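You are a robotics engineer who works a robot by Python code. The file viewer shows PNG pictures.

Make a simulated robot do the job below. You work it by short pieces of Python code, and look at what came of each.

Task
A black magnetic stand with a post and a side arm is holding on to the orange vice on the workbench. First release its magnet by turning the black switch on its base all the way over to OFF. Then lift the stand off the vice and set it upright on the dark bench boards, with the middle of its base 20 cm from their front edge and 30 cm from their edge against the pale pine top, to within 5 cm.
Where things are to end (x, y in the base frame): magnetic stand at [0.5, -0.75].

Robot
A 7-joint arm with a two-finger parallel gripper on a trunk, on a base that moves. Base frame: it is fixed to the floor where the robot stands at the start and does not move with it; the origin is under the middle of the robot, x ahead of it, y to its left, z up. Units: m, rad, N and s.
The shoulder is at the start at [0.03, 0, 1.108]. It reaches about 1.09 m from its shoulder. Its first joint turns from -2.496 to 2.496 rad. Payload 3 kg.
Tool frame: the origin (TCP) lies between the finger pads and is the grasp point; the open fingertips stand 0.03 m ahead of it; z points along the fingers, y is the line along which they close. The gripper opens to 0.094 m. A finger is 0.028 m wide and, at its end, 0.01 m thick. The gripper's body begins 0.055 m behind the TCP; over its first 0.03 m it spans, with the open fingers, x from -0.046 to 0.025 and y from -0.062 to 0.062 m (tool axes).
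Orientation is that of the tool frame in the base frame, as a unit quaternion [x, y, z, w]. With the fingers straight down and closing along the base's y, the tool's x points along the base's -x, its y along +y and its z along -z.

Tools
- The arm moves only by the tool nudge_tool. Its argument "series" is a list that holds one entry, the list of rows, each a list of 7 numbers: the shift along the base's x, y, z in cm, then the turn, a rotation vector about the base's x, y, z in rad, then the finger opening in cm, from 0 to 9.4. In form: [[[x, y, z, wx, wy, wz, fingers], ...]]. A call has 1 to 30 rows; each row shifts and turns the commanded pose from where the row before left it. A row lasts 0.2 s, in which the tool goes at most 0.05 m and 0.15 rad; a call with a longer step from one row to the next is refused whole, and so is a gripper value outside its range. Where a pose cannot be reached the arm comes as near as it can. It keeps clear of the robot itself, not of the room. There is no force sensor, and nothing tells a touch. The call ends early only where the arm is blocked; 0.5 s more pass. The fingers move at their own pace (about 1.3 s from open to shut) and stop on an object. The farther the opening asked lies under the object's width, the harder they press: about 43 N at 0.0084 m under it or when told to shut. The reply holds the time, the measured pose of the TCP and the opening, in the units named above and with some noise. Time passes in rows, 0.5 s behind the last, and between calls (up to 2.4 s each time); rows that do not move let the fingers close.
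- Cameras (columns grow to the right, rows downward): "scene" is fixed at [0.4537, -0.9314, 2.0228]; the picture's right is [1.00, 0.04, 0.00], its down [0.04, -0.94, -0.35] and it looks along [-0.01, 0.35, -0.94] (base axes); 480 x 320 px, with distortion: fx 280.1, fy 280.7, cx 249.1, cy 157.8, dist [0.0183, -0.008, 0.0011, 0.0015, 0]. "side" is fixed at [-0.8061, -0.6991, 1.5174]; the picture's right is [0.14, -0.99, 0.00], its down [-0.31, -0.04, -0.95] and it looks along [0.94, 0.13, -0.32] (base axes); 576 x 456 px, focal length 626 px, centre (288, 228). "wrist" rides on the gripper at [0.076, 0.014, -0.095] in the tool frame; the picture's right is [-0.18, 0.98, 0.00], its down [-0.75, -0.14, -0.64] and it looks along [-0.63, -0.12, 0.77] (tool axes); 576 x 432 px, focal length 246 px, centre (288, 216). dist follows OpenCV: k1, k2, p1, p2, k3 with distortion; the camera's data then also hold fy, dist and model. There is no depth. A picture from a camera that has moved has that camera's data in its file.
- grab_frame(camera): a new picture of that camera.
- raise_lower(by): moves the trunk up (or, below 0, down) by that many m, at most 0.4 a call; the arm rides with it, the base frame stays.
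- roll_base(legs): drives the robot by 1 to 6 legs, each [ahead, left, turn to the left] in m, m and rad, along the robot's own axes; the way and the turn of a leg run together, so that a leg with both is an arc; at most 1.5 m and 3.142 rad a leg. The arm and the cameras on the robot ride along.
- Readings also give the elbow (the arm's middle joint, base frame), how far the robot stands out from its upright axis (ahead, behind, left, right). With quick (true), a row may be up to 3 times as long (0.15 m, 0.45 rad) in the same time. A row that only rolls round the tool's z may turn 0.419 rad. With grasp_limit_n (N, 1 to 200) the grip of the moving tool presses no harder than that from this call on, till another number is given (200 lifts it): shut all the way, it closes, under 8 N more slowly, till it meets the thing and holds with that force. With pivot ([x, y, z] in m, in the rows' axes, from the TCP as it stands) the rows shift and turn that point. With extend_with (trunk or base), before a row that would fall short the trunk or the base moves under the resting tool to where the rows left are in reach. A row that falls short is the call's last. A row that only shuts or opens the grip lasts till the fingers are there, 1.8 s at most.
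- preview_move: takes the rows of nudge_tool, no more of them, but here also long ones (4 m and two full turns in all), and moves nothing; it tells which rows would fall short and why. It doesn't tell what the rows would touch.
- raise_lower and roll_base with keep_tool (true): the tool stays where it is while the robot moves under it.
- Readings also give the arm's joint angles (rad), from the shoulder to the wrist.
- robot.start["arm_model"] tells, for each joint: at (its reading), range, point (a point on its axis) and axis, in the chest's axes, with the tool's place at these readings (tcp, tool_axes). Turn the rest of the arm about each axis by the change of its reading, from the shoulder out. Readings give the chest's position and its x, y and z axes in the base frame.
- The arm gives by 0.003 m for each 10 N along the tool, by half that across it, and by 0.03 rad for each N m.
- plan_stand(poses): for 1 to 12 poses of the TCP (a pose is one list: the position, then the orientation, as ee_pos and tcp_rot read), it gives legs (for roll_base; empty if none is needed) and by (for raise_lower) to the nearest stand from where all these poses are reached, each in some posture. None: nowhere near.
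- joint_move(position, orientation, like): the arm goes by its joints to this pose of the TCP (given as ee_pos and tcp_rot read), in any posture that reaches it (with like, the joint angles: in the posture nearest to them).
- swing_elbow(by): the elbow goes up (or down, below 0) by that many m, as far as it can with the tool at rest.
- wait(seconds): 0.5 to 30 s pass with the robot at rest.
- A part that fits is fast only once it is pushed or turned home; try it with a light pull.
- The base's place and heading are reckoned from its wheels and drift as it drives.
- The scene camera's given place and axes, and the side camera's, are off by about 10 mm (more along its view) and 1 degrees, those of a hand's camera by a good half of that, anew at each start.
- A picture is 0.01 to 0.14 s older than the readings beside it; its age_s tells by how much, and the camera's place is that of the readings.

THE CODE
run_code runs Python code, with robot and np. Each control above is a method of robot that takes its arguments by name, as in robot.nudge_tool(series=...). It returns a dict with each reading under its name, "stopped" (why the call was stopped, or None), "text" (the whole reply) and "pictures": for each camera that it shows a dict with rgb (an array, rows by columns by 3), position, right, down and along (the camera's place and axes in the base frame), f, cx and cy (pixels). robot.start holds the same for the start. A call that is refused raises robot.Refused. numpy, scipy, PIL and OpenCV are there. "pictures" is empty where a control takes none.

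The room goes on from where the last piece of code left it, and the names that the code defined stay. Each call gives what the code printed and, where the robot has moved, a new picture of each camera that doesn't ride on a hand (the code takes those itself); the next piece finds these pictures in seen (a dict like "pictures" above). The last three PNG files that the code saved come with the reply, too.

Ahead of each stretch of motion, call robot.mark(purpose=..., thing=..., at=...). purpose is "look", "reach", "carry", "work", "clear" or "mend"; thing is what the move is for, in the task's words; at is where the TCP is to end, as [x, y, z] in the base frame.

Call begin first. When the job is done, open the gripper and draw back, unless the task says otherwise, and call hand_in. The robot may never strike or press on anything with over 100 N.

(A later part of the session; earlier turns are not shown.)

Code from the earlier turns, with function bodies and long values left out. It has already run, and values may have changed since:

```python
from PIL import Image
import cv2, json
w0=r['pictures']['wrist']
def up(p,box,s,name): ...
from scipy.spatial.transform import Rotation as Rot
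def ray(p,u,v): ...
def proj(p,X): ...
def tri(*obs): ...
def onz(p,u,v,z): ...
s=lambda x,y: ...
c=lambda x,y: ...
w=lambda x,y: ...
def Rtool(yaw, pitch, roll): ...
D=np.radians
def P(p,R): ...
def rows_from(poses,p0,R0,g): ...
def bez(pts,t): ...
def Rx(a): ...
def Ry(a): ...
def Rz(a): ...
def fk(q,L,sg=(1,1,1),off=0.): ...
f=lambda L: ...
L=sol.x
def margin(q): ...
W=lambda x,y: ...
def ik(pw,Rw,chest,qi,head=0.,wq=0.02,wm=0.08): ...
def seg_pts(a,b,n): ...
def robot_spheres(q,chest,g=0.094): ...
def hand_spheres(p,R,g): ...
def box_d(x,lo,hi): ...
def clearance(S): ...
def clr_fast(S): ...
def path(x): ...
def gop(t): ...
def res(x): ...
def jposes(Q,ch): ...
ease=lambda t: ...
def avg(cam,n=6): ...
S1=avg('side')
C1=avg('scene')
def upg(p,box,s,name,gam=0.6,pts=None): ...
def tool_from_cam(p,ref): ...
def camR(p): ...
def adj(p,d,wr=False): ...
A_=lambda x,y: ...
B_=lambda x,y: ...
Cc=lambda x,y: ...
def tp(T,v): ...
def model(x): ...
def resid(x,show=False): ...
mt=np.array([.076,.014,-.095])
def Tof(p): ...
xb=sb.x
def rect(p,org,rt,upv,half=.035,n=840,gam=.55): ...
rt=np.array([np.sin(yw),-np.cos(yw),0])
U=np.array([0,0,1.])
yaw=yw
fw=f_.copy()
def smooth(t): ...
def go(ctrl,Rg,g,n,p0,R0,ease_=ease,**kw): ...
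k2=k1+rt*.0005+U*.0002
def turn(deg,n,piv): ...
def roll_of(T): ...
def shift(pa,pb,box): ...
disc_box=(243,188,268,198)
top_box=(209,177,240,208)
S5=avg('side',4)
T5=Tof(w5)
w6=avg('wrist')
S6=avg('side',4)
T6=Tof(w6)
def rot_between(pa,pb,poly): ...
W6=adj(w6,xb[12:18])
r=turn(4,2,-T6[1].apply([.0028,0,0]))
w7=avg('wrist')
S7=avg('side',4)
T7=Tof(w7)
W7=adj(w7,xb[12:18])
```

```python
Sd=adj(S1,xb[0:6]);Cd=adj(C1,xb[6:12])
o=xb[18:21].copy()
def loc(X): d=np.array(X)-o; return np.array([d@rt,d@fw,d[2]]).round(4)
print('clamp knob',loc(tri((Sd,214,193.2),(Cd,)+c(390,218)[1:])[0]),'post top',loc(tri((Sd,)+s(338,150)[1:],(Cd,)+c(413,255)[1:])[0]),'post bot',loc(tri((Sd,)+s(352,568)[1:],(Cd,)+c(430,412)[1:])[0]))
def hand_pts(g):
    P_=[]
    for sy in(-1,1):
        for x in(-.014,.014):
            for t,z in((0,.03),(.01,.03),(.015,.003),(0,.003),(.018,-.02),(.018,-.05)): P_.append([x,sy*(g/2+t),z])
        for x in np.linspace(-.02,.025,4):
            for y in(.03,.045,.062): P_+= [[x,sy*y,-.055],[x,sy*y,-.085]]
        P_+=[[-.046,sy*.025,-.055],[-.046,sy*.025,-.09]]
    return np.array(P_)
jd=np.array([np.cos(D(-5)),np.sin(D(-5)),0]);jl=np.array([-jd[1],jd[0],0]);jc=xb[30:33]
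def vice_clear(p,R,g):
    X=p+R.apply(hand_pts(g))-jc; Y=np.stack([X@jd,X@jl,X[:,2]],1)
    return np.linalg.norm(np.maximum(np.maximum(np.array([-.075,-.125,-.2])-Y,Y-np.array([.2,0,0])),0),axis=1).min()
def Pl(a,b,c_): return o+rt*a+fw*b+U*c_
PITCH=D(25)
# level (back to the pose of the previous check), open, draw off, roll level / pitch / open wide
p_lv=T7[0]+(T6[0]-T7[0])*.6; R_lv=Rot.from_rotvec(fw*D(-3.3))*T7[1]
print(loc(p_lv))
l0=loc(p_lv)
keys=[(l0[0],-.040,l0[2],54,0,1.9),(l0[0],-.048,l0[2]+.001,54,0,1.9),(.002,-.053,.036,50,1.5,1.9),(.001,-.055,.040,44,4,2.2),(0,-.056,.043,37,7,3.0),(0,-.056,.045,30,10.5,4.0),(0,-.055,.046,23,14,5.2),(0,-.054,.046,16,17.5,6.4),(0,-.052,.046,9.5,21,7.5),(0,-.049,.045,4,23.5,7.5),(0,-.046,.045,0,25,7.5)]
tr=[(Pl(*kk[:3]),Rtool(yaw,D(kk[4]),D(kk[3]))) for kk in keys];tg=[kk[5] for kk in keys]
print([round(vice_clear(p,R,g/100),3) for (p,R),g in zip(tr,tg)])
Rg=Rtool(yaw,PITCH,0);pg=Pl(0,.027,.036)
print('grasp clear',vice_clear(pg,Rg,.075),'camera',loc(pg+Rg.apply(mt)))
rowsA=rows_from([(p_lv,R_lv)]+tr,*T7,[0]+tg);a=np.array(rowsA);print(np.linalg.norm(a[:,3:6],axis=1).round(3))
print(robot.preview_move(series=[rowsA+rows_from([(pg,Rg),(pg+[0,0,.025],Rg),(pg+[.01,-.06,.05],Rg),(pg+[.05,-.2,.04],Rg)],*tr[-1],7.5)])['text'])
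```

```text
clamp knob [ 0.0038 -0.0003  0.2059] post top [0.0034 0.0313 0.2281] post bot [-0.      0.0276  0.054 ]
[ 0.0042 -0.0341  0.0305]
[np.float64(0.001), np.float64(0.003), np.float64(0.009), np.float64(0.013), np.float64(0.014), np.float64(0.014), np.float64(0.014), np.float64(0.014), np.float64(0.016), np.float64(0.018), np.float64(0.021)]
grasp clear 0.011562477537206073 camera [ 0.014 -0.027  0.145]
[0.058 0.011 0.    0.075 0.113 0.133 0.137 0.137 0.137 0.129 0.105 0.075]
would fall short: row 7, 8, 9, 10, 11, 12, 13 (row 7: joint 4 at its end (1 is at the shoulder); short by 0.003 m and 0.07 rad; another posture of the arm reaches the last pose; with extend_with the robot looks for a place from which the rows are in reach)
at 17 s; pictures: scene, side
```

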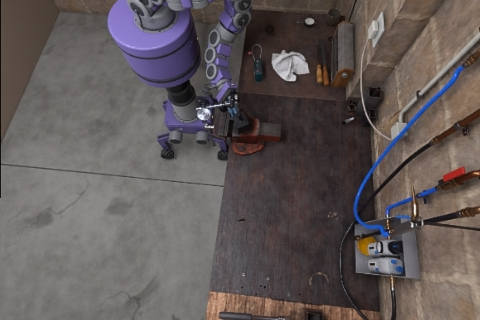

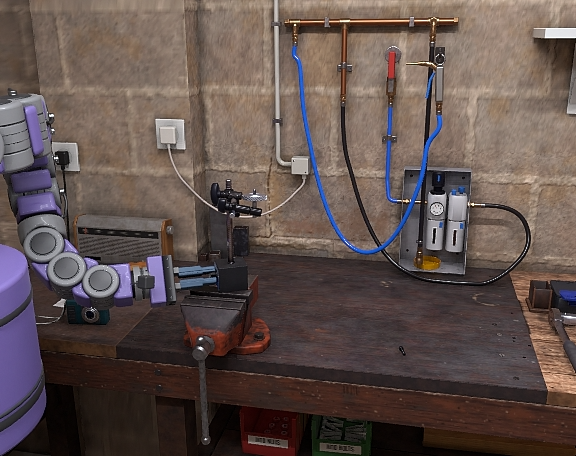

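```python
ch7=np.array(r['chest position']);q7=np.array(r['joint angles'])
for pit in(12,15,20,25):
  for dz in(0,.05,.1):
    out=[]
    for p_,pp in((Pl(0,-.046,.045),pit),(Pl(0,.027,.038),pit),(Pl(0,.027,.06),pit)):
        q,e=ik(p_,Rtool(yaw,D(pp),0),ch7+[0,0,dz],q7-[0,0,0,0,.3,0,.8],wq=.01); out.append(f'{e:.2f} {q.round(2)}')
    print(pit,dz,*out)
def variant(pit,zg):
    keys=[(l0[0],-.040,l0[2]+.0005,54,0,1.7),(l0[0],-.048,l0[2]+.0015,54,0,1.7),(.002,-.053,.036,48,0,1.7),(.001,-.055,.039,40,0,2.2),(0,-.055,.041,32,0,3.0),(0,-.055,.042,24,0,4.2),(0,-.054,.043,16,0,5.6),(0,-.052,.043,8,0,7.2),(0,-.049,.043,3,1,7.2),(0,-.046,.043,0,2,7.2)]
    tr=[(Pl(*kk[:3]),Rtool(yaw,D(kk[4]),D(kk[3]))) for kk in keys];tg=[kk[5] for kk in keys]
    adv=[(Pl(0,-.046+.073*t,.043+(zg-.043)*t),Rtool(yaw,D(2+(pit-2)*t),0)) for t in (ease(t) for t in np.linspace(0,1,8)[1:])]
    pg,Rg=adv[-1]
    lift=[(pg+[0,0,.01],Rg),(pg+[0,-.005,.025],Rg),(pg+[.01,-.06,.04],Rg),(pg+[.05,-.2,.03],Rg)]
    return tr,tg,adv,lift
for pit,zg in((15,.040),(18,.039),(22,.037)):
    tr,tg,adv,lift=variant(pit,zg)
    print(pit,robot.preview_move(series=[rows_from([(p_lv,R_lv)]+tr+adv+lift,*T7,7.2)])['text'])
```

```text
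12 0 0.00 [ 0.34  0.43 -0.39  0.64 -1.86  0.43  0.85] 0.00 [ 0.65  0.41 -0.43  0.59 -2.02  0.44  0.62] 0.00 [ 0.61  0.39 -0.43  0.6  -2.04  0.42  0.65]
12 0.05 0.00 [ 0.44  0.48 -0.42  0.6  -1.8   0.45  0.78] 0.00 [ 0.73  0.46 -0.43  0.55 -2.01  0.47  0.53] 0.00 [ 0.69  0.44 -0.43  0.57 -2.01  0.46  0.57]
12 0.1 0.00 [ 0.57  0.52 -0.43  0.56 -1.81  0.5   0.66] 0.00 [ 0.84  0.51 -0.43  0.51 -2.05  0.51  0.41] 0.00 [ 0.79  0.49 -0.43  0.53 -2.03  0.49  0.47]
15 0 0.13 [ 0.35  0.42 -0.4   0.65 -1.92  0.41  0.85] 0.00 [ 0.65  0.4  -0.43  0.59 -2.08  0.42  0.64] 0.00 [ 0.62  0.38 -0.43  0.61 -2.1   0.4   0.67]
15 0.05 0.00 [ 0.43  0.47 -0.42  0.61 -1.86  0.44  0.8 ] 0.00 [ 0.73  0.45 -0.43  0.56 -2.06  0.45  0.55] 0.00 [ 0.69  0.42 -0.43  0.57 -2.06  0.43  0.59]
15 0.1 0.00 [ 0.55  0.51 -0.42  0.57 -1.85  0.47  0.68] 0.00 [ 0.83  0.49 -0.42  0.52 -2.07  0.48  0.43] 0.00 [ 0.78  0.47 -0.43  0.54 -2.06  0.47  0.49]
20 0 0.36 [ 0.37  0.39 -0.36  0.65 -2.05  0.4   0.8 ] 0.00 [ 0.65  0.38 -0.43  0.6  -2.18  0.38  0.66] 0.00 [ 0.62  0.35 -0.43  0.61 -2.21  0.37  0.68]
20 0.05 0.00 [ 0.43  0.44 -0.41  0.63 -1.98  0.41  0.83] 0.00 [ 0.72  0.42 -0.43  0.57 -2.13  0.41  0.57] 0.00 [ 0.69  0.4  -0.43  0.58 -2.15  0.4   0.62]
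20 0.1 0.00 [ 0.54  0.49 -0.42  0.58 -1.94  0.44  0.72] 0.00 [ 0.81  0.47 -0.43  0.53 -2.13  0.44  0.46] 0.00 [ 0.77  0.45 -0.43  0.55 -2.13  0.43  0.51]
25 0 0.49 [ 0.4   0.36 -0.32  0.65 -2.2   0.38  0.72] 0.00 [ 0.67  0.35 -0.43  0.6  -2.29  0.34  0.68] 0.00 [ 0.64  0.33 -0.43  0.61 -2.32  0.33  0.7 ]
25 0.05 0.00 [ 0.44  0.42 -0.4   0.63 -2.11  0.39  0.85] 0.00 [ 0.73  0.4  -0.43  0.57 -2.22  0.37  0.6 ] 0.00 [ 0.7   0.38 -0.44  0.58 -2.25  0.36  0.64]
25 0.1 0.00 [ 0.54  0.47 -0.43  0.59 -2.04  0.41  0.76] 0.00 [ 0.82  0.45 -0.43  0.53 -2.19  0.4   0.49] 0.00 [ 0.78  0.43 -0.43  0.55 -2.2   0.39  0.54]
15 every row is in reach
18 every row is in reach
22 every row is in reach
at 17 s; pictures: scene, side
```

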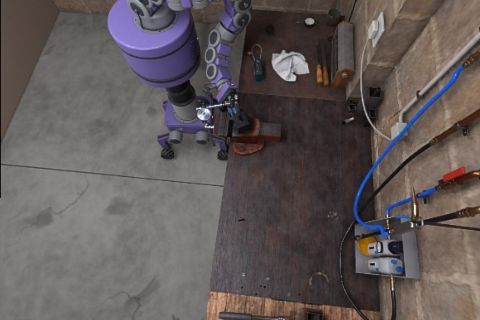

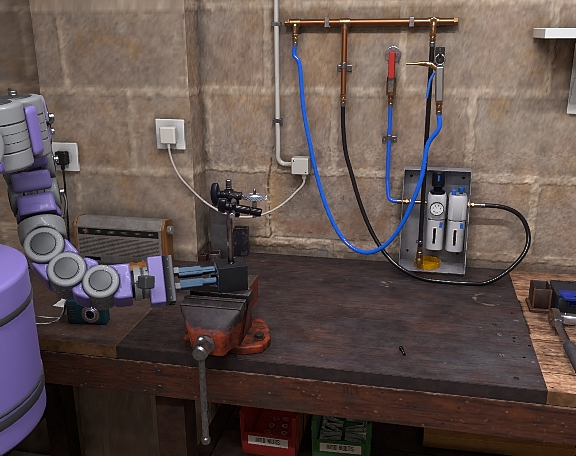

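```python
tr,tg,adv,lift=variant(22,.037)
print([round(float(vice_clear(p,R,g/100)),3) for (p,R),g in zip(tr+adv,tg+[7.2]*7)])
robot.mark(purpose='work',thing='black switch of the magnetic stand',at=[float(v) for v in T6[0]])
r=turn(-3.6,2,-T7[1].apply([.0028,0,0]))
w8=avg('wrist',4);T8=Tof(w8);print(loc(T8[0]),roll_of(T8))
S8=avg('side',2);print('top shift',shift(S6,S8,top_box))
robot.mark(purpose='reach',thing='base of the magnetic stand',at=[float(v) for v in adv[-1][0]])
p8=(T8[0]+np.array(r['ee_pos']))/2
l0=loc(p8);tr,tg,adv,lift=variant(22,.037)
rows=[[0,0,0,0,0,0,1.7]]+rows_from(tr,p8,T8[1],tg)
r=robot.nudge_tool(series=[rows]);print(r['text'])
w9=avg('wrist');S9=avg('side',4);T9=Tof(w9);print(loc(T9[0]),roll_of(T9))
W9=adj(w9,xb[12:18])
Image.fromarray(rect(W9,k2,rt,U)).save('b.png')
upg(w9,(160,60,420,290),4,'a.png');upg(S9,(140,160,290,330),6,'c.png')
```

```text
[0.002, 0.004, 0.01, 0.012, 0.013, 0.014, 0.018, 0.022, 0.026, 0.025, 0.02, 0.013, 0.007, 0.009, 0.012, 0.014, 0.014]
t: 17.7
ee_pos: [0.3624, -0.3552, 1.0266]
tcp_rot: [0.353, -0.612, 0.703, 0.076]
gripper_width: 0.0122
joint angles: [0.51, 0.497, -0.524, 0.586, -1.527, 0.48, 1.67]
elbow: [0.3664, -0.0114, 1.1898]
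joints allow a turn about the tool's z of: [1.222, -4.538]
trunk travel left (down, up): [-0.25, 0.14]
robot x, y, heading: [-0.0035, -0.0025, 0.002]
stands out: [0.455, 0.265, 0.235, 0.391]
chest position: [0.0022, 0.0004, 1.243]
chest axes: [[1.0, 0.0001, -0.0018], [-0.0001, 1.0, 0.0007], [0.0018, -0.0007, 1.0]]
[ 0.004  -0.0334  0.0311] 53.89363268051905
top shift [0.03 0.14]
t: 20.6
ee_pos: [0.3609, -0.3421, 1.0401]
tcp_rot: [0.605, -0.39, 0.584, 0.374]
gripper_width: 0.0718
joint angles: [0.396, 0.487, -0.504, 0.613, -1.543, 0.45, 0.819]
elbow: [0.3624, 0.0138, 1.1944]
joints allow a turn about the tool's z of: [2.094, -3.665]
trunk travel left (down, up): [-0.25, 0.14]
robot x, y, heading: [-0.0034, -0.0025, 0.002]
stands out: [0.455, 0.265, 0.235, 0.389]
chest position: [0.0029, -0.0009, 1.2432]
chest axes: [[1.0, 0.0, -0.0021], [0.0, 1.0, 0.0002], [0.0021, -0.0002, 1.0]]
[-0.0014 -0.0459  0.0435] 0.10591868772632718
at 21 s; pictures: scene, side, b.png, a.png, c.png
```

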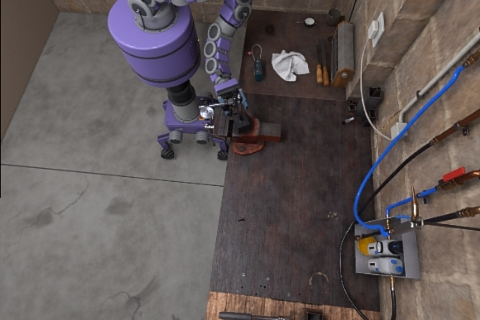

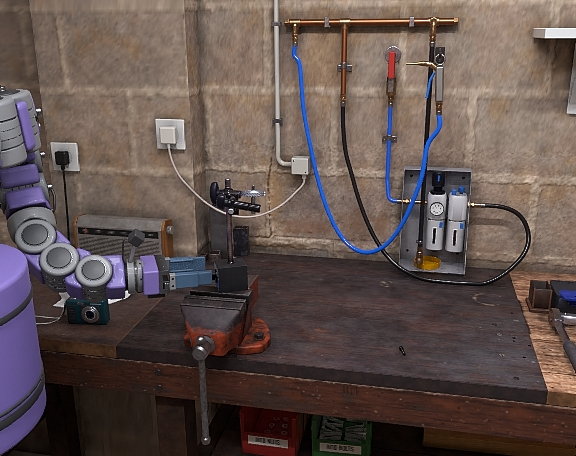

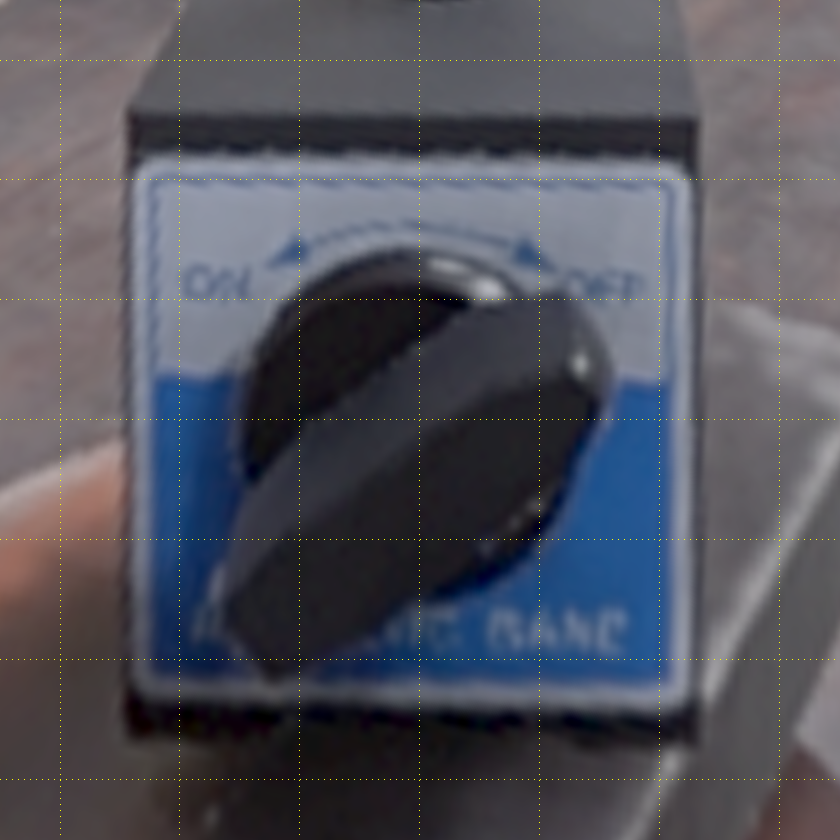

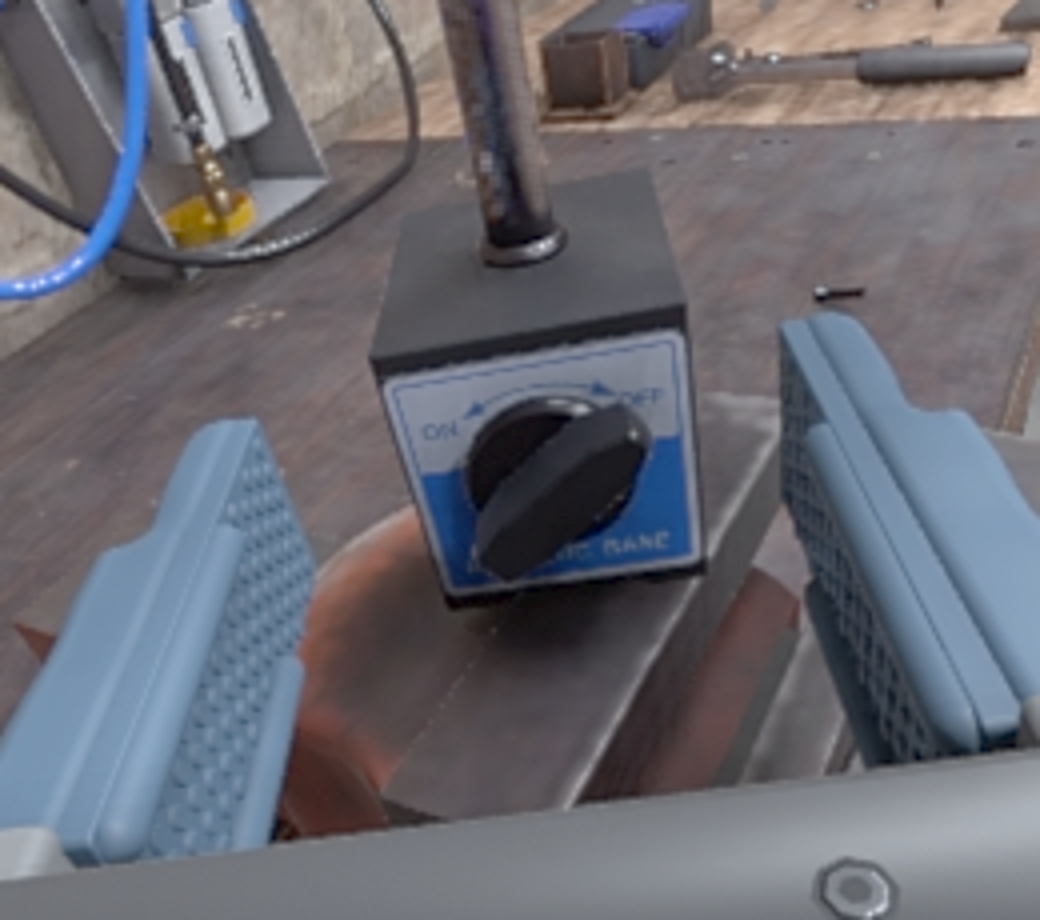

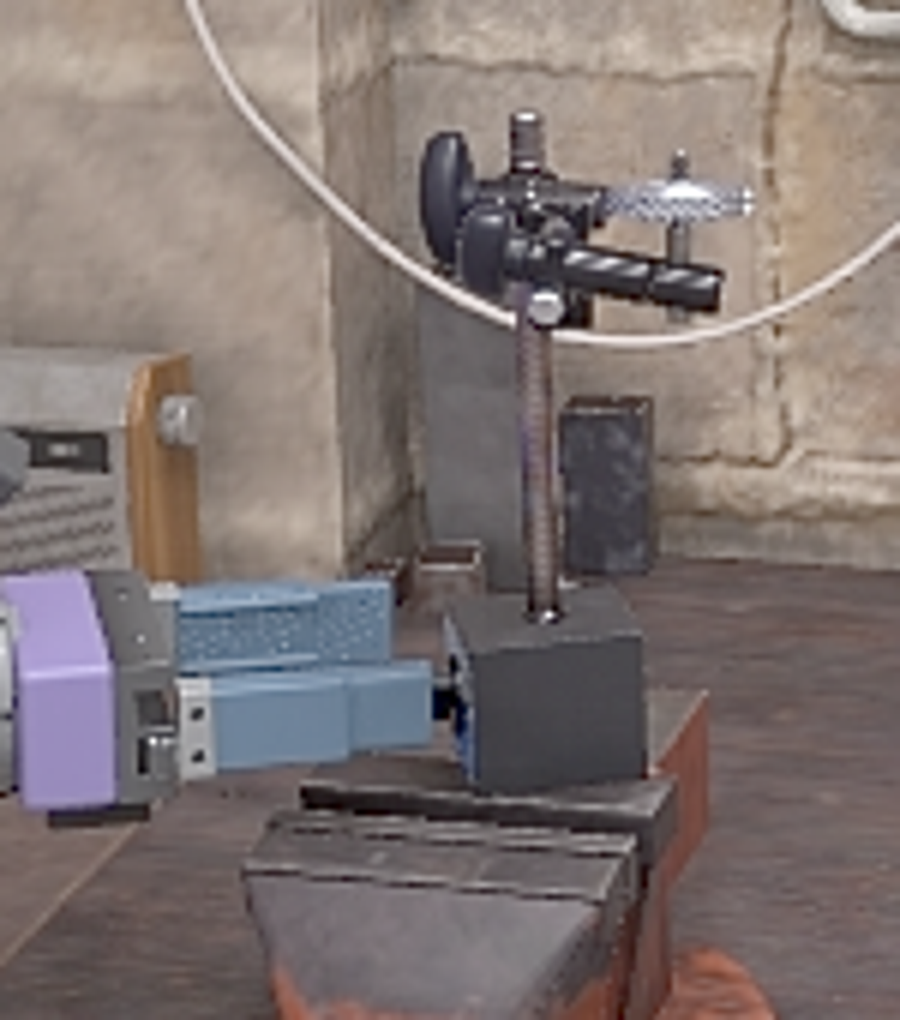

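```python
p9=(T9[0]+np.array(r['ee_pos']))/2; print(loc(p9))
PIT=22
adv=[(Pl(-.0005,-.046+.074*t,.043+(.037-.043)*t+.003*np.sin(np.pi*t)),Rtool(yaw-D(.7)*t,D(2+(PIT-2)*t),0)) for t in (ease(t) for t in np.linspace(0,1,9)[1:])]
print([round(float(vice_clear(p,R,.072)),3) for p,R in adv])
rows=rows_from(adv,p9,T9[1],7.2)
pv=robot.preview_move(series=[rows])['text'];print(pv)
robot.mark(purpose='reach',thing='base of the magnetic stand',at=[float(v) for v in adv[-1][0]])
if pv.startswith('every'):
    r=robot.nudge_tool(series=[rows]);print(r['text'])
    if r['stopped'] is None and np.linalg.norm(np.array(r['ee_pos'])-adv[-1][0])<.005:
        r=robot.nudge_tool(series=[[[0,0,0,0,0,0,0]]]);print(r['text'])
    w10=avg('wrist');S10=avg('side',4);T10=Tof(w10);print(loc(T10[0]),roll_of(T10))
    upg(w10,(0,0,576,432),2,'a.png');upg(S10,(140,160,290,330),6,'c.png')
```

```text
[-0.0011 -0.0461  0.0435]
[0.021, 0.015, 0.01, 0.01, 0.013, 0.014, 0.015, 0.014]
every row is in reach
t: 23.4
ee_pos: [0.3904, -0.4097, 1.0351]
tcp_rot: [0.695, -0.452, 0.469, 0.305]
gripper_width: 0.0718
joint angles: [0.649, 0.367, -0.506, 0.606, -2.155, 0.339, 0.761]
elbow: [0.3763, -0.0813, 1.2965]
joints allow a turn about the tool's z of: [2.967, -3.84]
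trunk travel left (down, up): [-0.25, 0.14]
robot x, y, heading: [-0.0034, -0.0025, 0.002]
stands out: [0.451, 0.265, 0.235, 0.458]
chest position: [0.0024, -0.001, 1.2419]
chest axes: [[1.0, 0.0, -0.002], [0.0, 1.0, 0.0009], [0.002, -0.0009, 1.0]]
t: 24.5
ee_pos: [0.3912, -0.4093, 1.0332]
tcp_rot: [0.695, -0.454, 0.467, 0.306]
gripper_width: 0.0542
joint angles: [0.649, 0.367, -0.506, 0.606, -2.155, 0.337, 0.757]
elbow: [0.3763, -0.0813, 1.2965]
joints allow a turn about the tool's z of: [2.967, -3.84]
trunk travel left (down, up): [-0.25, 0.14]
robot x, y, heading: [-0.0034, -0.0025, 0.002]
stands out: [0.452, 0.265, 0.235, 0.454]
chest position: [0.0025, -0.0011, 1.2419]
chest axes: [[1.0, 0.0, -0.0021], [0.0, 1.0, 0.001], [0.0021, -0.001, 1.0]]
[0.0011 0.0263 0.0375] 0.11707620857368178
at 25 s; pictures: scene, side, a.png, c.png
```

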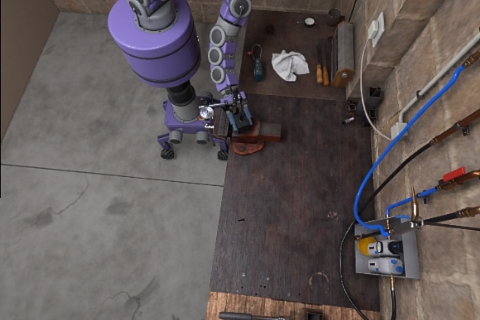

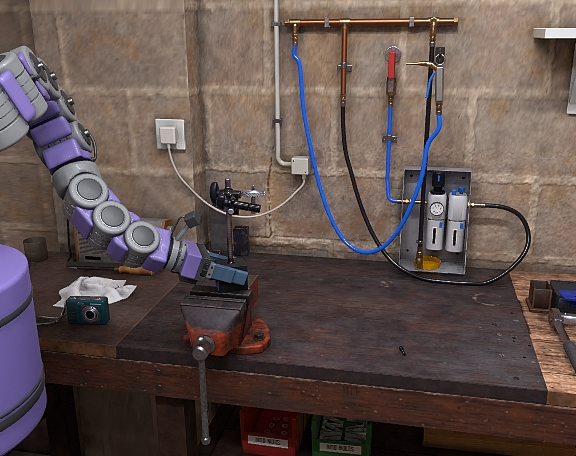

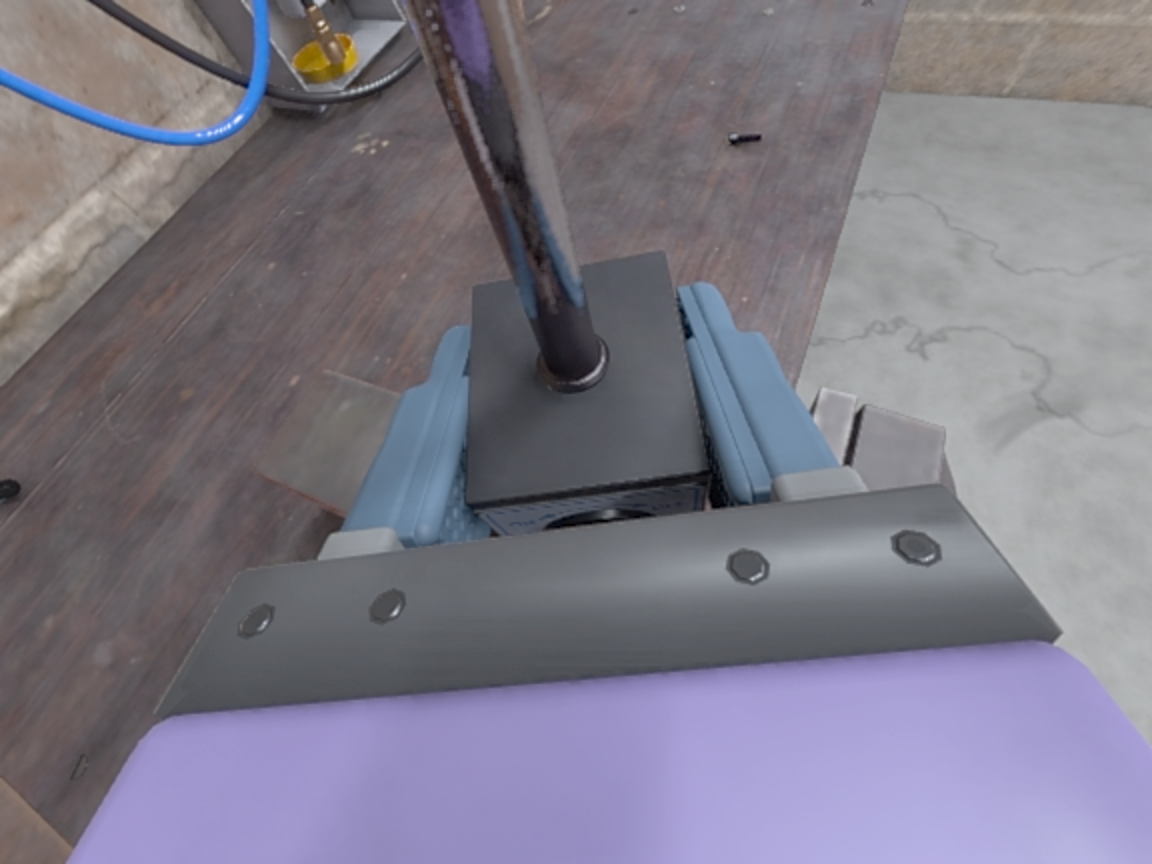

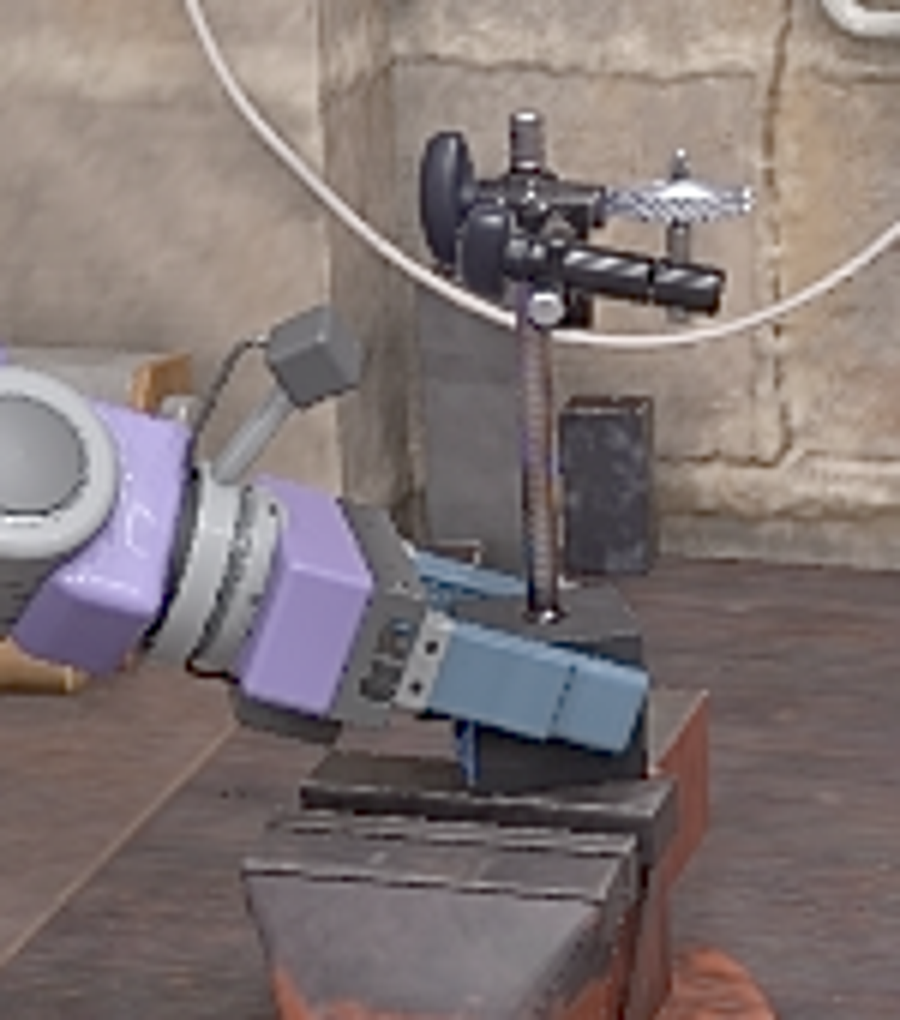

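```python
W10=adj(w10,xb[12:18])
g=.0542/2
fp=[tp(T10,[x,sy*(g+t),z]) for x in(.014,) for sy in(-1,1) for t,z in((0,.03),(.01,.03),(0,.003),(0,-.02),(0,-.04))]
B,K,_=model(xb)
upg(W10,(190,100,430,300),5,'a.png',pts=np.array(fp+[B(a,b,1) for a in(-1,1) for b in(0,1)]))
for uv in[(467,505),(711,472),(666,251),(473,287)]: print(loc(onz(W10,uv[0]/2-.5,uv[1]/2-.5,o[2]+xb[24])))
W0=adj(w0,xb[12:18])
print('spot',tri((W0,)+w(500,511)[1:],(W10,370/2-.5,146/2-.5),(W9,160+255/4-.5,60+318/4-.5)))
print('screw',tri((W0,)+w(386,315)[1:],(W10,745/2-.5,138/2-.5),(W9,160+838/4-.5,60+293/4-.5),(Sd,402.5,350),(Cd,241.5,219.5)))
rr=robot.grab_frame(camera='wrist');print(rr.keys())
```

```text
[-0.0228  0.0015  0.0527]
[0.0249 0.001  0.0527]
[0.0264 0.0586 0.0527]
[-0.0221  0.0593  0.0527]
spot (array([ 0.7716, -0.7424,  0.8579]), [0.0039, 0.0027, 0.0018])
screw (array([ 0.4002, -0.77  ,  0.8663]), [0.0007, 0.0033, 0.0019, 0.0043, 0.0019])
dict_keys(['stopped', 'text', 'taken', 'pictures'])
at 25 s; pictures: a.png
```

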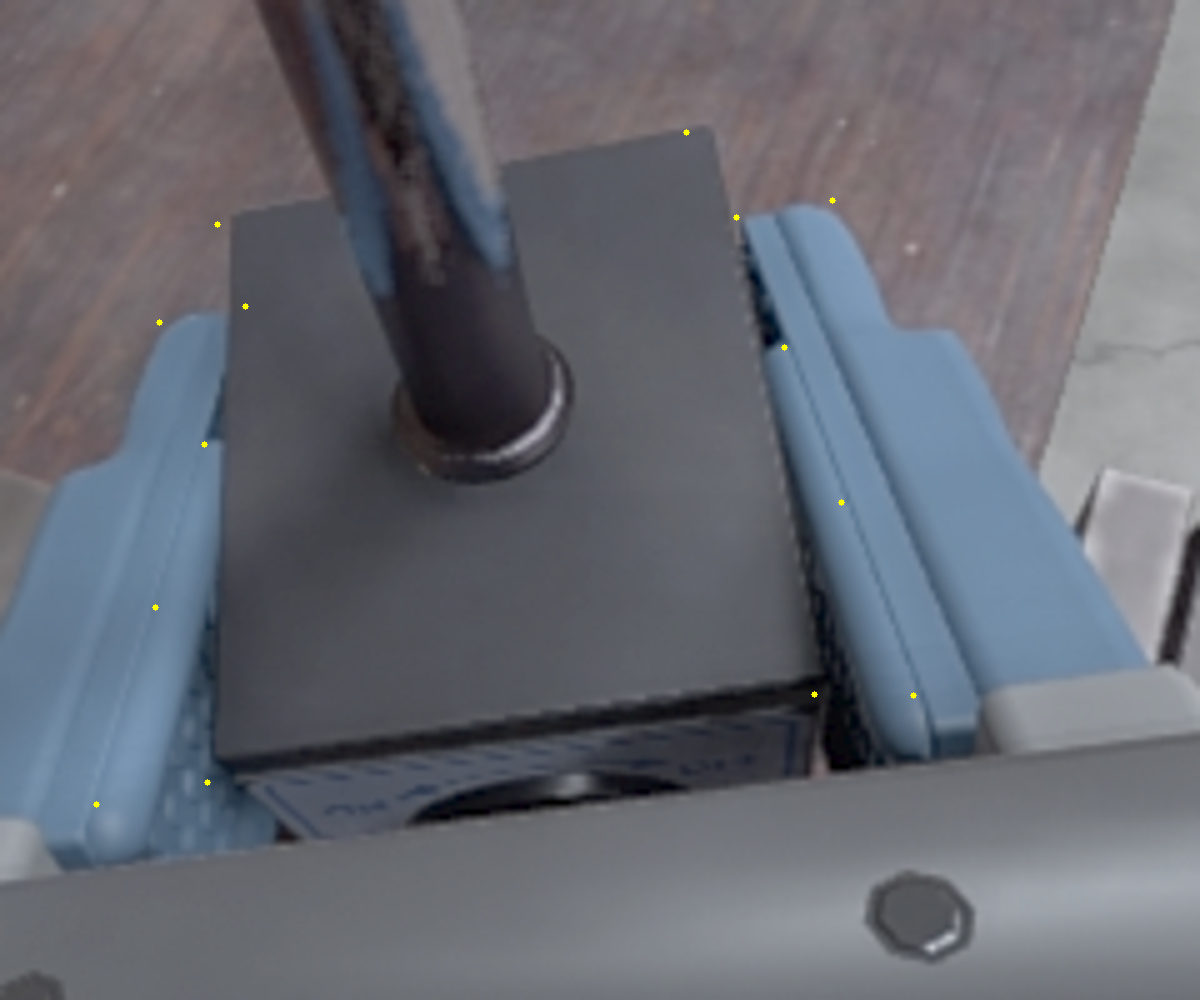

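```python
ch10=np.array(r['chest position']);q10=np.array(r['joint angles'])
def arm_clear(q,ch):
    p,R,pts,*_=fk(q,L);pts=pts+ch
    X=np.concatenate([np.linspace(a,b,4) for a,b in zip(pts[2:-2],pts[3:-1])])-jc
    Y=np.stack([X@jd,X@jl,X[:,2]],1)
    d1=np.linalg.norm(np.maximum(np.maximum(np.array([-.085,-.125,-.2])-Y,Y-np.array([.08,0,0])),0),axis=1).min()
    d2=np.linalg.norm(np.maximum(np.maximum(np.array([.08,-.1,-.2])-Y,Y-np.array([.2,-.02,-.03])),0),axis=1).min()
    return min(d1,d2)
pp=np.array([.503,-.748,.897])
for dx,dy in((0,0),(0,-.1),(0,-.2),(0,-.3)):
  for dz in(0,-.05,-.1,-.15,-.2):
    out=[]
    for yw_ in(-66,-55,-45):
        q,e=ik(pp,Rtool(D(yw_),D(22),0),ch10+[dx,dy,dz],np.array([.9,.5,-.2,.25,-2.4,.15,.9]),wq=.01)
        out.append(f'| e{e:.2f} m{margin(q).min():.2f} c{arm_clear(q,ch10+[dx,dy,dz]):.3f} {q.round(2)}')
    print(dx,dy,dz,*out)
```

```text
0 0 0 | e0.83 m0.00 c0.055 [ 0.97  0.65 -0.01  0.08 -2.59  0.11 -0.45] | e1.03 m0.00 c0.070 [ 1.19  0.65 -0.12  0.08 -2.86  0.09 -0.35] | e1.91 m0.00 c0.090 [ 1.4   0.65 -0.24  0.07 -2.86  0.05 -0.49]
0 0 -0.05 | e0.03 m0.00 c0.043 [ 0.97  0.65 -0.01  0.05 -2.32  0.09 -0.74] | e0.24 m0.00 c0.061 [ 1.27  0.65 -0.16  0.05 -2.86  0.06 -0.38] | e1.23 m0.00 c0.080 [ 1.49  0.65 -0.29  0.05 -2.86  0.02 -0.52]
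0 0 -0.1 | e0.00 m0.06 c0.047 [ 1.13  0.59 -0.12  0.11 -2.3   0.11 -0.75] | e0.00 m0.02 c0.056 [ 1.44  0.63 -0.27  0.05 -2.45  0.05 -0.82] | e0.00 m0.05 c0.075 [ 0.98  0.59  0.07  0.1  -1.04 -0.13 -2.24]
0 0 -0.15 | e0.00 m0.10 c0.047 [ 1.23  0.54 -0.19  0.14 -2.16  0.12 -0.85] | e0.00 m0.06 c0.056 [ 1.51  0.58 -0.32  0.08 -2.25  0.05 -0.95] | e0.00 m0.08 c0.075 [ 1.4   0.56 -0.21  0.11 -0.86 -0.07 -2.41]
0 0 -0.2 | e0.00 m0.13 c0.045 [ 1.28  0.5  -0.23  0.15 -2.02  0.11 -0.94] | e0.00 m0.11 c0.054 [ 1.53  0.53 -0.35  0.11 -2.07  0.05 -1.04] | e0.00 m0.09 c0.062 [ 1.59  0.55 -0.34  0.08 -1.55 -0.03 -1.69]
0 -0.1 0 | e0.00 m0.05 c0.070 [ 1.12  0.6  -0.18  0.2  -2.54  0.24 -0.4 ] | e0.00 m0.01 c0.090 [ 1.38  0.61 -0.29  0.18 -2.83  0.21 -0.34] | e0.78 m0.00 c0.107 [ 1.65  0.65 -0.42  0.14 -2.86  0.14 -0.53]
0 -0.1 -0.05 | e0.00 m0.08 c0.069 [ 1.28  0.56 -0.3   0.22 -2.4   0.24 -0.47] | e0.00 m0.03 c0.089 [ 1.53  0.58 -0.4   0.2  -2.67  0.2  -0.42] | e0.20 m0.00 c0.104 [ 1.8   0.65 -0.5   0.13 -2.86  0.11 -0.56]
0 -0.1 -0.1 | e0.00 m0.10 c0.067 [ 1.37  0.51 -0.38  0.24 -2.27  0.22 -0.5 ] | e0.00 m0.05 c0.086 [ 1.59  0.53 -0.47  0.21 -2.55  0.18 -0.41] | e0.01 m0.00 c0.104 [ 1.83  0.59 -0.54  0.15 -2.85  0.11 -0.41]
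0 -0.1 -0.15 | e0.00 m0.12 c0.064 [ 1.37  0.46 -0.41  0.26 -2.2   0.2  -0.46] | e0.00 m0.06 c0.082 [ 1.58  0.47 -0.5   0.24 -2.52  0.17 -0.28] | e0.00 m0.01 c0.100 [ 1.86  0.53 -0.59  0.17 -2.78  0.1  -0.32]
0 -0.1 -0.2 | e0.00 m0.12 c0.060 [ 1.34  0.41 -0.41  0.28 -2.16  0.18 -0.41] | e0.00 m0.06 c0.077 [ 1.55  0.41 -0.51  0.26 -2.54  0.15 -0.13] | e0.01 m0.00 c0.094 [ 1.85  0.46 -0.61  0.19 -2.86  0.09 -0.03]
0 -0.2 0 | e0.00 m0.09 c0.079 [ 1.16  0.55 -0.33  0.3  -2.37  0.33 -0.27] | e0.00 m0.04 c0.103 [ 1.37  0.56 -0.41  0.3  -2.63  0.31 -0.23] | e0.02 m0.00 c0.128 [ 1.7   0.6  -0.53  0.25 -2.86  0.26 -0.34]
0 -0.2 -0.05 | e0.00 m0.10 c0.077 [ 1.2   0.5  -0.4   0.33 -2.27  0.31 -0.22] | e0.00 m0.05 c0.099 [ 1.36  0.5  -0.46  0.33 -2.55  0.3  -0.11] | e0.00 m0.01 c0.125 [ 1.52  0.5  -0.5   0.32 -2.83  0.28 -0.05]
0 -0.2 -0.1 | e0.00 m0.11 c0.073 [ 1.15  0.44 -0.41  0.36 -2.23  0.29 -0.13] | e0.00 m0.06 c0.095 [ 1.29  0.44 -0.47  0.37 -2.54  0.28  0.03] | e0.00 m0.01 c0.119 [ 1.43  0.44 -0.51  0.36 -2.82  0.28  0.14]
0 -0.2 -0.15 | e0.00 m0.11 c0.070 [ 1.11  0.39 -0.42  0.38 -2.22  0.26 -0.06] | e0.00 m0.05 c0.089 [ 1.23  0.38 -0.47  0.4  -2.56  0.26  0.16] | e0.00 m0.00 c0.112 [ 1.37  0.38 -0.52  0.39 -2.85  0.28  0.31]
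0 -0.2 -0.2 | e0.00 m0.11 c0.066 [ 1.07  0.35 -0.42  0.4  -2.23  0.23 -0.01] | e0.00 m0.04 c0.083 [ 1.19  0.34 -0.47  0.42 -2.61  0.24  0.28] | e0.01 m0.00 c0.100 [ 1.4   0.32 -0.6   0.39 -2.86  0.25  0.5 ]
0 -0.3 0 | e0.00 m0.12 c0.081 [ 0.96  0.52 -0.37  0.38 -2.18  0.38 -0.06] | e0.00 m0.08 c0.105 [ 1.11  0.51 -0.43  0.39 -2.43  0.39  0.01] | e0.00 m0.03 c0.132 [ 1.26  0.51 -0.48  0.4  -2.67  0.39  0.03]
0 -0.3 -0.05 | e0.00 m0.13 c0.078 [ 0.91  0.46 -0.39  0.41 -2.13  0.35  0.03] | e0.00 m0.08 c0.099 [ 1.02  0.46 -0.44  0.43 -2.39  0.37  0.15] | e0.00 m0.04 c0.126 [ 1.15  0.45 -0.48  0.44 -2.63  0.38  0.2 ]
0 -0.3 -0.1 | e0.00 m0.13 c0.074 [ 0.85  0.41 -0.4   0.44 -2.12  0.32  0.1 ] | e0.00 m0.08 c0.094 [ 0.94  0.4  -0.45  0.47 -2.4   0.34  0.27] | e0.00 m0.04 c0.118 [ 1.06  0.4  -0.49  0.48 -2.64  0.37  0.35]
0 -0.3 -0.15 | e0.00 m0.13 c0.070 [ 0.8   0.36 -0.4   0.47 -2.12  0.29  0.16] | e0.00 m0.08 c0.088 [ 0.89  0.35 -0.45  0.5  -2.43  0.32  0.37] | e0.00 m0.03 c0.111 [ 0.99  0.35 -0.49  0.51 -2.68  0.35  0.48]
0 -0.3 -0.2 | e0.00 m0.13 c0.067 [ 0.77  0.32 -0.4   0.49 -2.14  0.26  0.18] | e0.00 m0.06 c0.083 [ 0.85  0.31 -0.45  0.51 -2.49  0.29  0.44] | e0.00 m0.02 c0.103 [ 0.94  0.3  -0.49  0.53 -2.75  0.33  0.59]
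at 25 s; pictures: none, as the robot has not moved
```

```python
print('vice screw end',tri((Sd,)+s(195,1012)[1:],(W0,)+w(733,70)[1:]))
print('trunk top',onz(Cd,110,22,1.1),onz(Cd,194,22,1.1))
p10=(T10[0]+np.array(r['ee_pos']))/2;R10=T10[1]
ctrl=[p10+[0,0,.035],p10+[.005,-.003,.045],np.array([.465,-.44,p10[2]+.045])]
robot.mark(purpose='carry',thing='magnetic stand',at=[.503,-.748,.897])
Rc=Rot.from_rotvec([0,0,D(4)])*R10
ts=[smooth(t)*.8+.2*t for t in np.linspace(0,1,12)[1:]]
poses=[(bez([p10]+ctrl,t),Rot.from_rotvec([0,0,D(4)*max(0,(t-.3)/.7)])*R10) for t in ts]
print(np.array([p for p,R in poses]).round(3))
rows=rows_from(poses,p10,R10,0)
pv=robot.preview_move(series=[rows])['text'];print(pv)
if pv.startswith('every'):
    r=robot.nudge_tool(series=[rows]);print(r['text'])
    w11=avg('wrist');S11=avg('side',4);T11=Tof(w11)
    upg(w11,(0,0,576,432),2,'a.png');upg(S11,(140,130,330,330),5,'c.png')
    print('base in hand shift',shift(w10,w11,(240,165,350,262)))
```

```text
vice screw end (array([ 0.2305, -0.3846,  0.9315]), [0.0001, 0.0001])
trunk top [-0.1906  0.0146  1.1   ] [0.1714 0.0238 1.1   ]
[[ 0.39  -0.409  1.037]
 [ 0.39  -0.409  1.044]
 [ 0.391 -0.41   1.052]
 [ 0.393 -0.411  1.06 ]
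 [ 0.398 -0.413  1.067]
 [ 0.406 -0.416  1.072]
 [ 0.417 -0.421  1.075]
 [ 0.43  -0.426  1.077]
 [ 0.445 -0.432  1.078]
 [ 0.458 -0.437  1.079]
 [ 0.465 -0.44   1.079]]
every row is in reach
t: 27.3
ee_pos: [0.4644, -0.4404, 1.0794]
tcp_rot: [0.71, -0.43, 0.479, 0.287]
gripper_width: 0.0541
joint angles: [0.766, 0.316, -0.478, 0.545, -2.299, 0.291, 0.524]
elbow: [0.3792, -0.1192, 1.3584]
joints allow a turn about the tool's z of: [3.142, -3.491]
trunk travel left (down, up): [-0.25, 0.14]
robot x, y, heading: [-0.0034, -0.0025, 0.002]
stands out: [0.513, 0.265, 0.235, 0.487]
chest position: [0.0041, -0.0031, 1.2437]
chest axes: [[1.0, 0.0, -0.0033], [0.0, 1.0, 0.0028], [0.0033, -0.0028, 1.0]]
base in hand shift [ 0.03 -0.01]
at 27 s; pictures: scene, side, a.png, c.png
```

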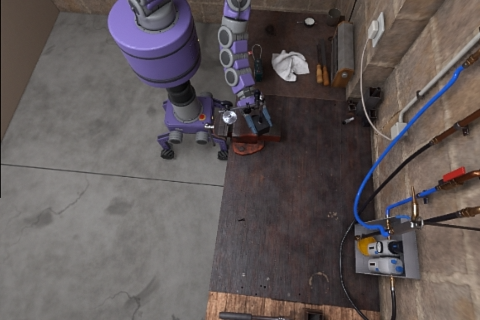

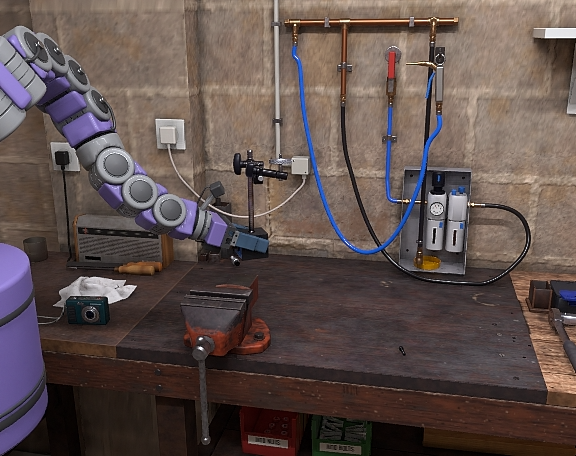

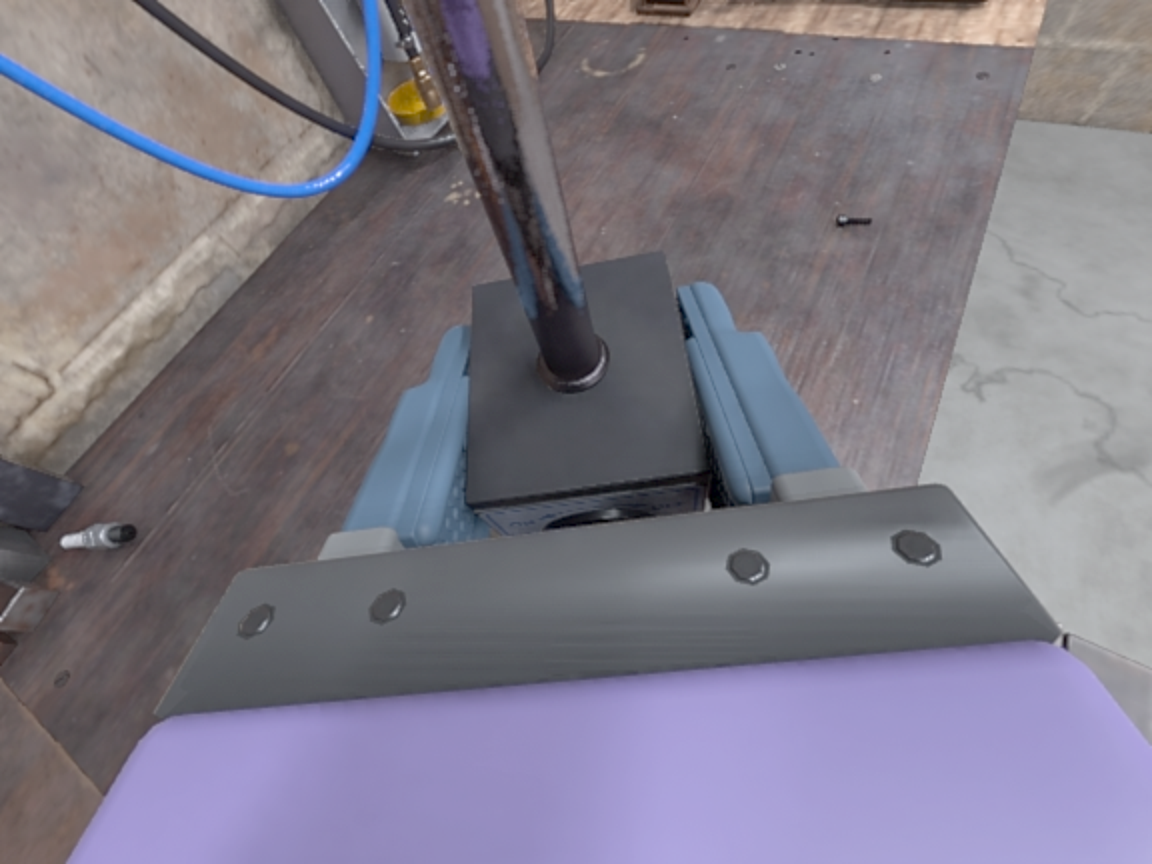

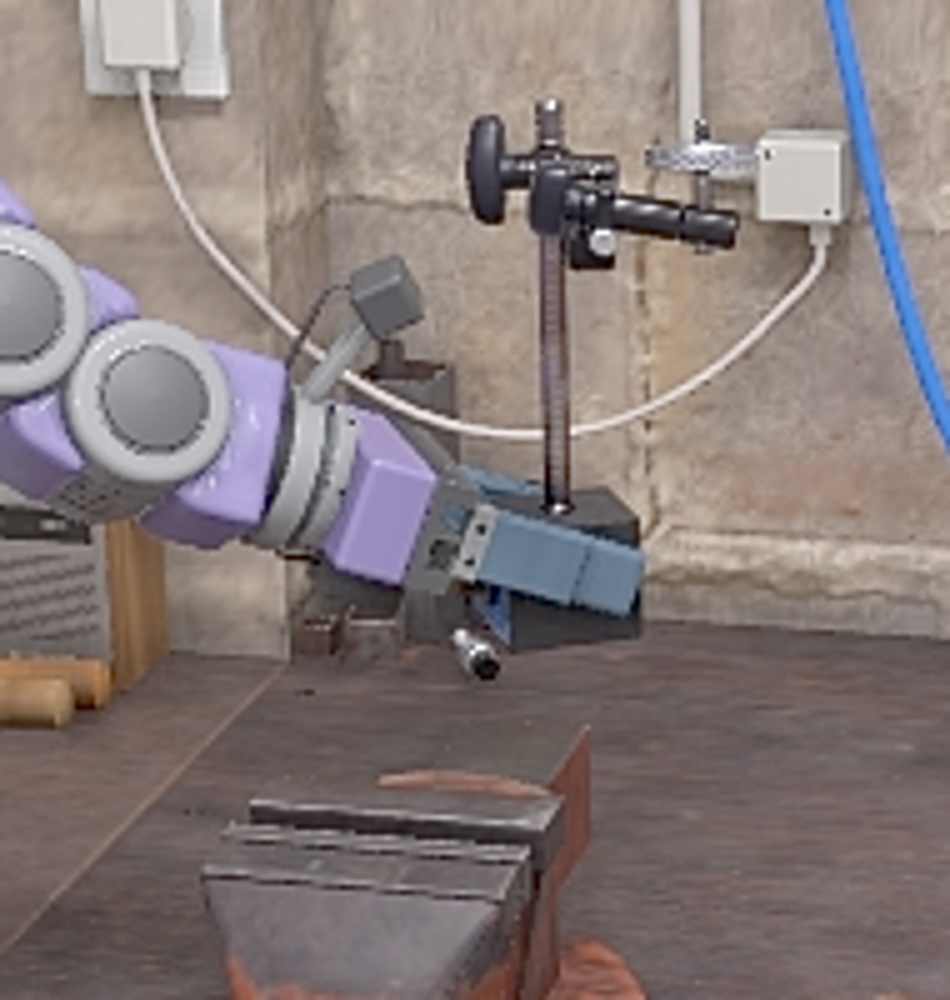

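```python
robot.mark(purpose='carry',thing='magnetic stand',at=[.503,-.748,.897])
r=robot.roll_base(legs=[[-0.03,-0.28,0]]);print(r['text'])
w12=avg('wrist');S12=avg('side',4);C12=avg('scene',4);T12=Tof(w12)
upg(w12,(0,0,576,432),2,'a.png');upg(w11,(0,0,576,432),2,'b.png')
print('base in hand shift',shift(w10,w12,(240,165,350,262)),T12[0])
```

```text
t: 29.9
ee_pos: [0.435, -0.7213, 1.079]
tcp_rot: [0.711, -0.428, 0.478, 0.288]
gripper_width: 0.0541
joint angles: [0.768, 0.316, -0.482, 0.543, -2.293, 0.29, 0.515]
elbow: [0.3469, -0.4002, 1.3581]
trunk travel left (down, up): [-0.251, 0.139]
robot x, y, heading: [-0.0319, -0.2856, 0.003]
stands out: [0.514, 0.275, 0.257, 0.487]
chest position: [-0.0277, -0.2861, 1.2431]
chest axes: [[1.0, 0.0009, -0.0034], [-0.0009, 1.0, 0.0031], [0.0034, -0.0031, 1.0]]
base in hand shift [-0.07  0.11] [ 0.43357529 -0.72153128  1.07913074]
at 30 s; pictures: scene, side, a.png, b.png
```

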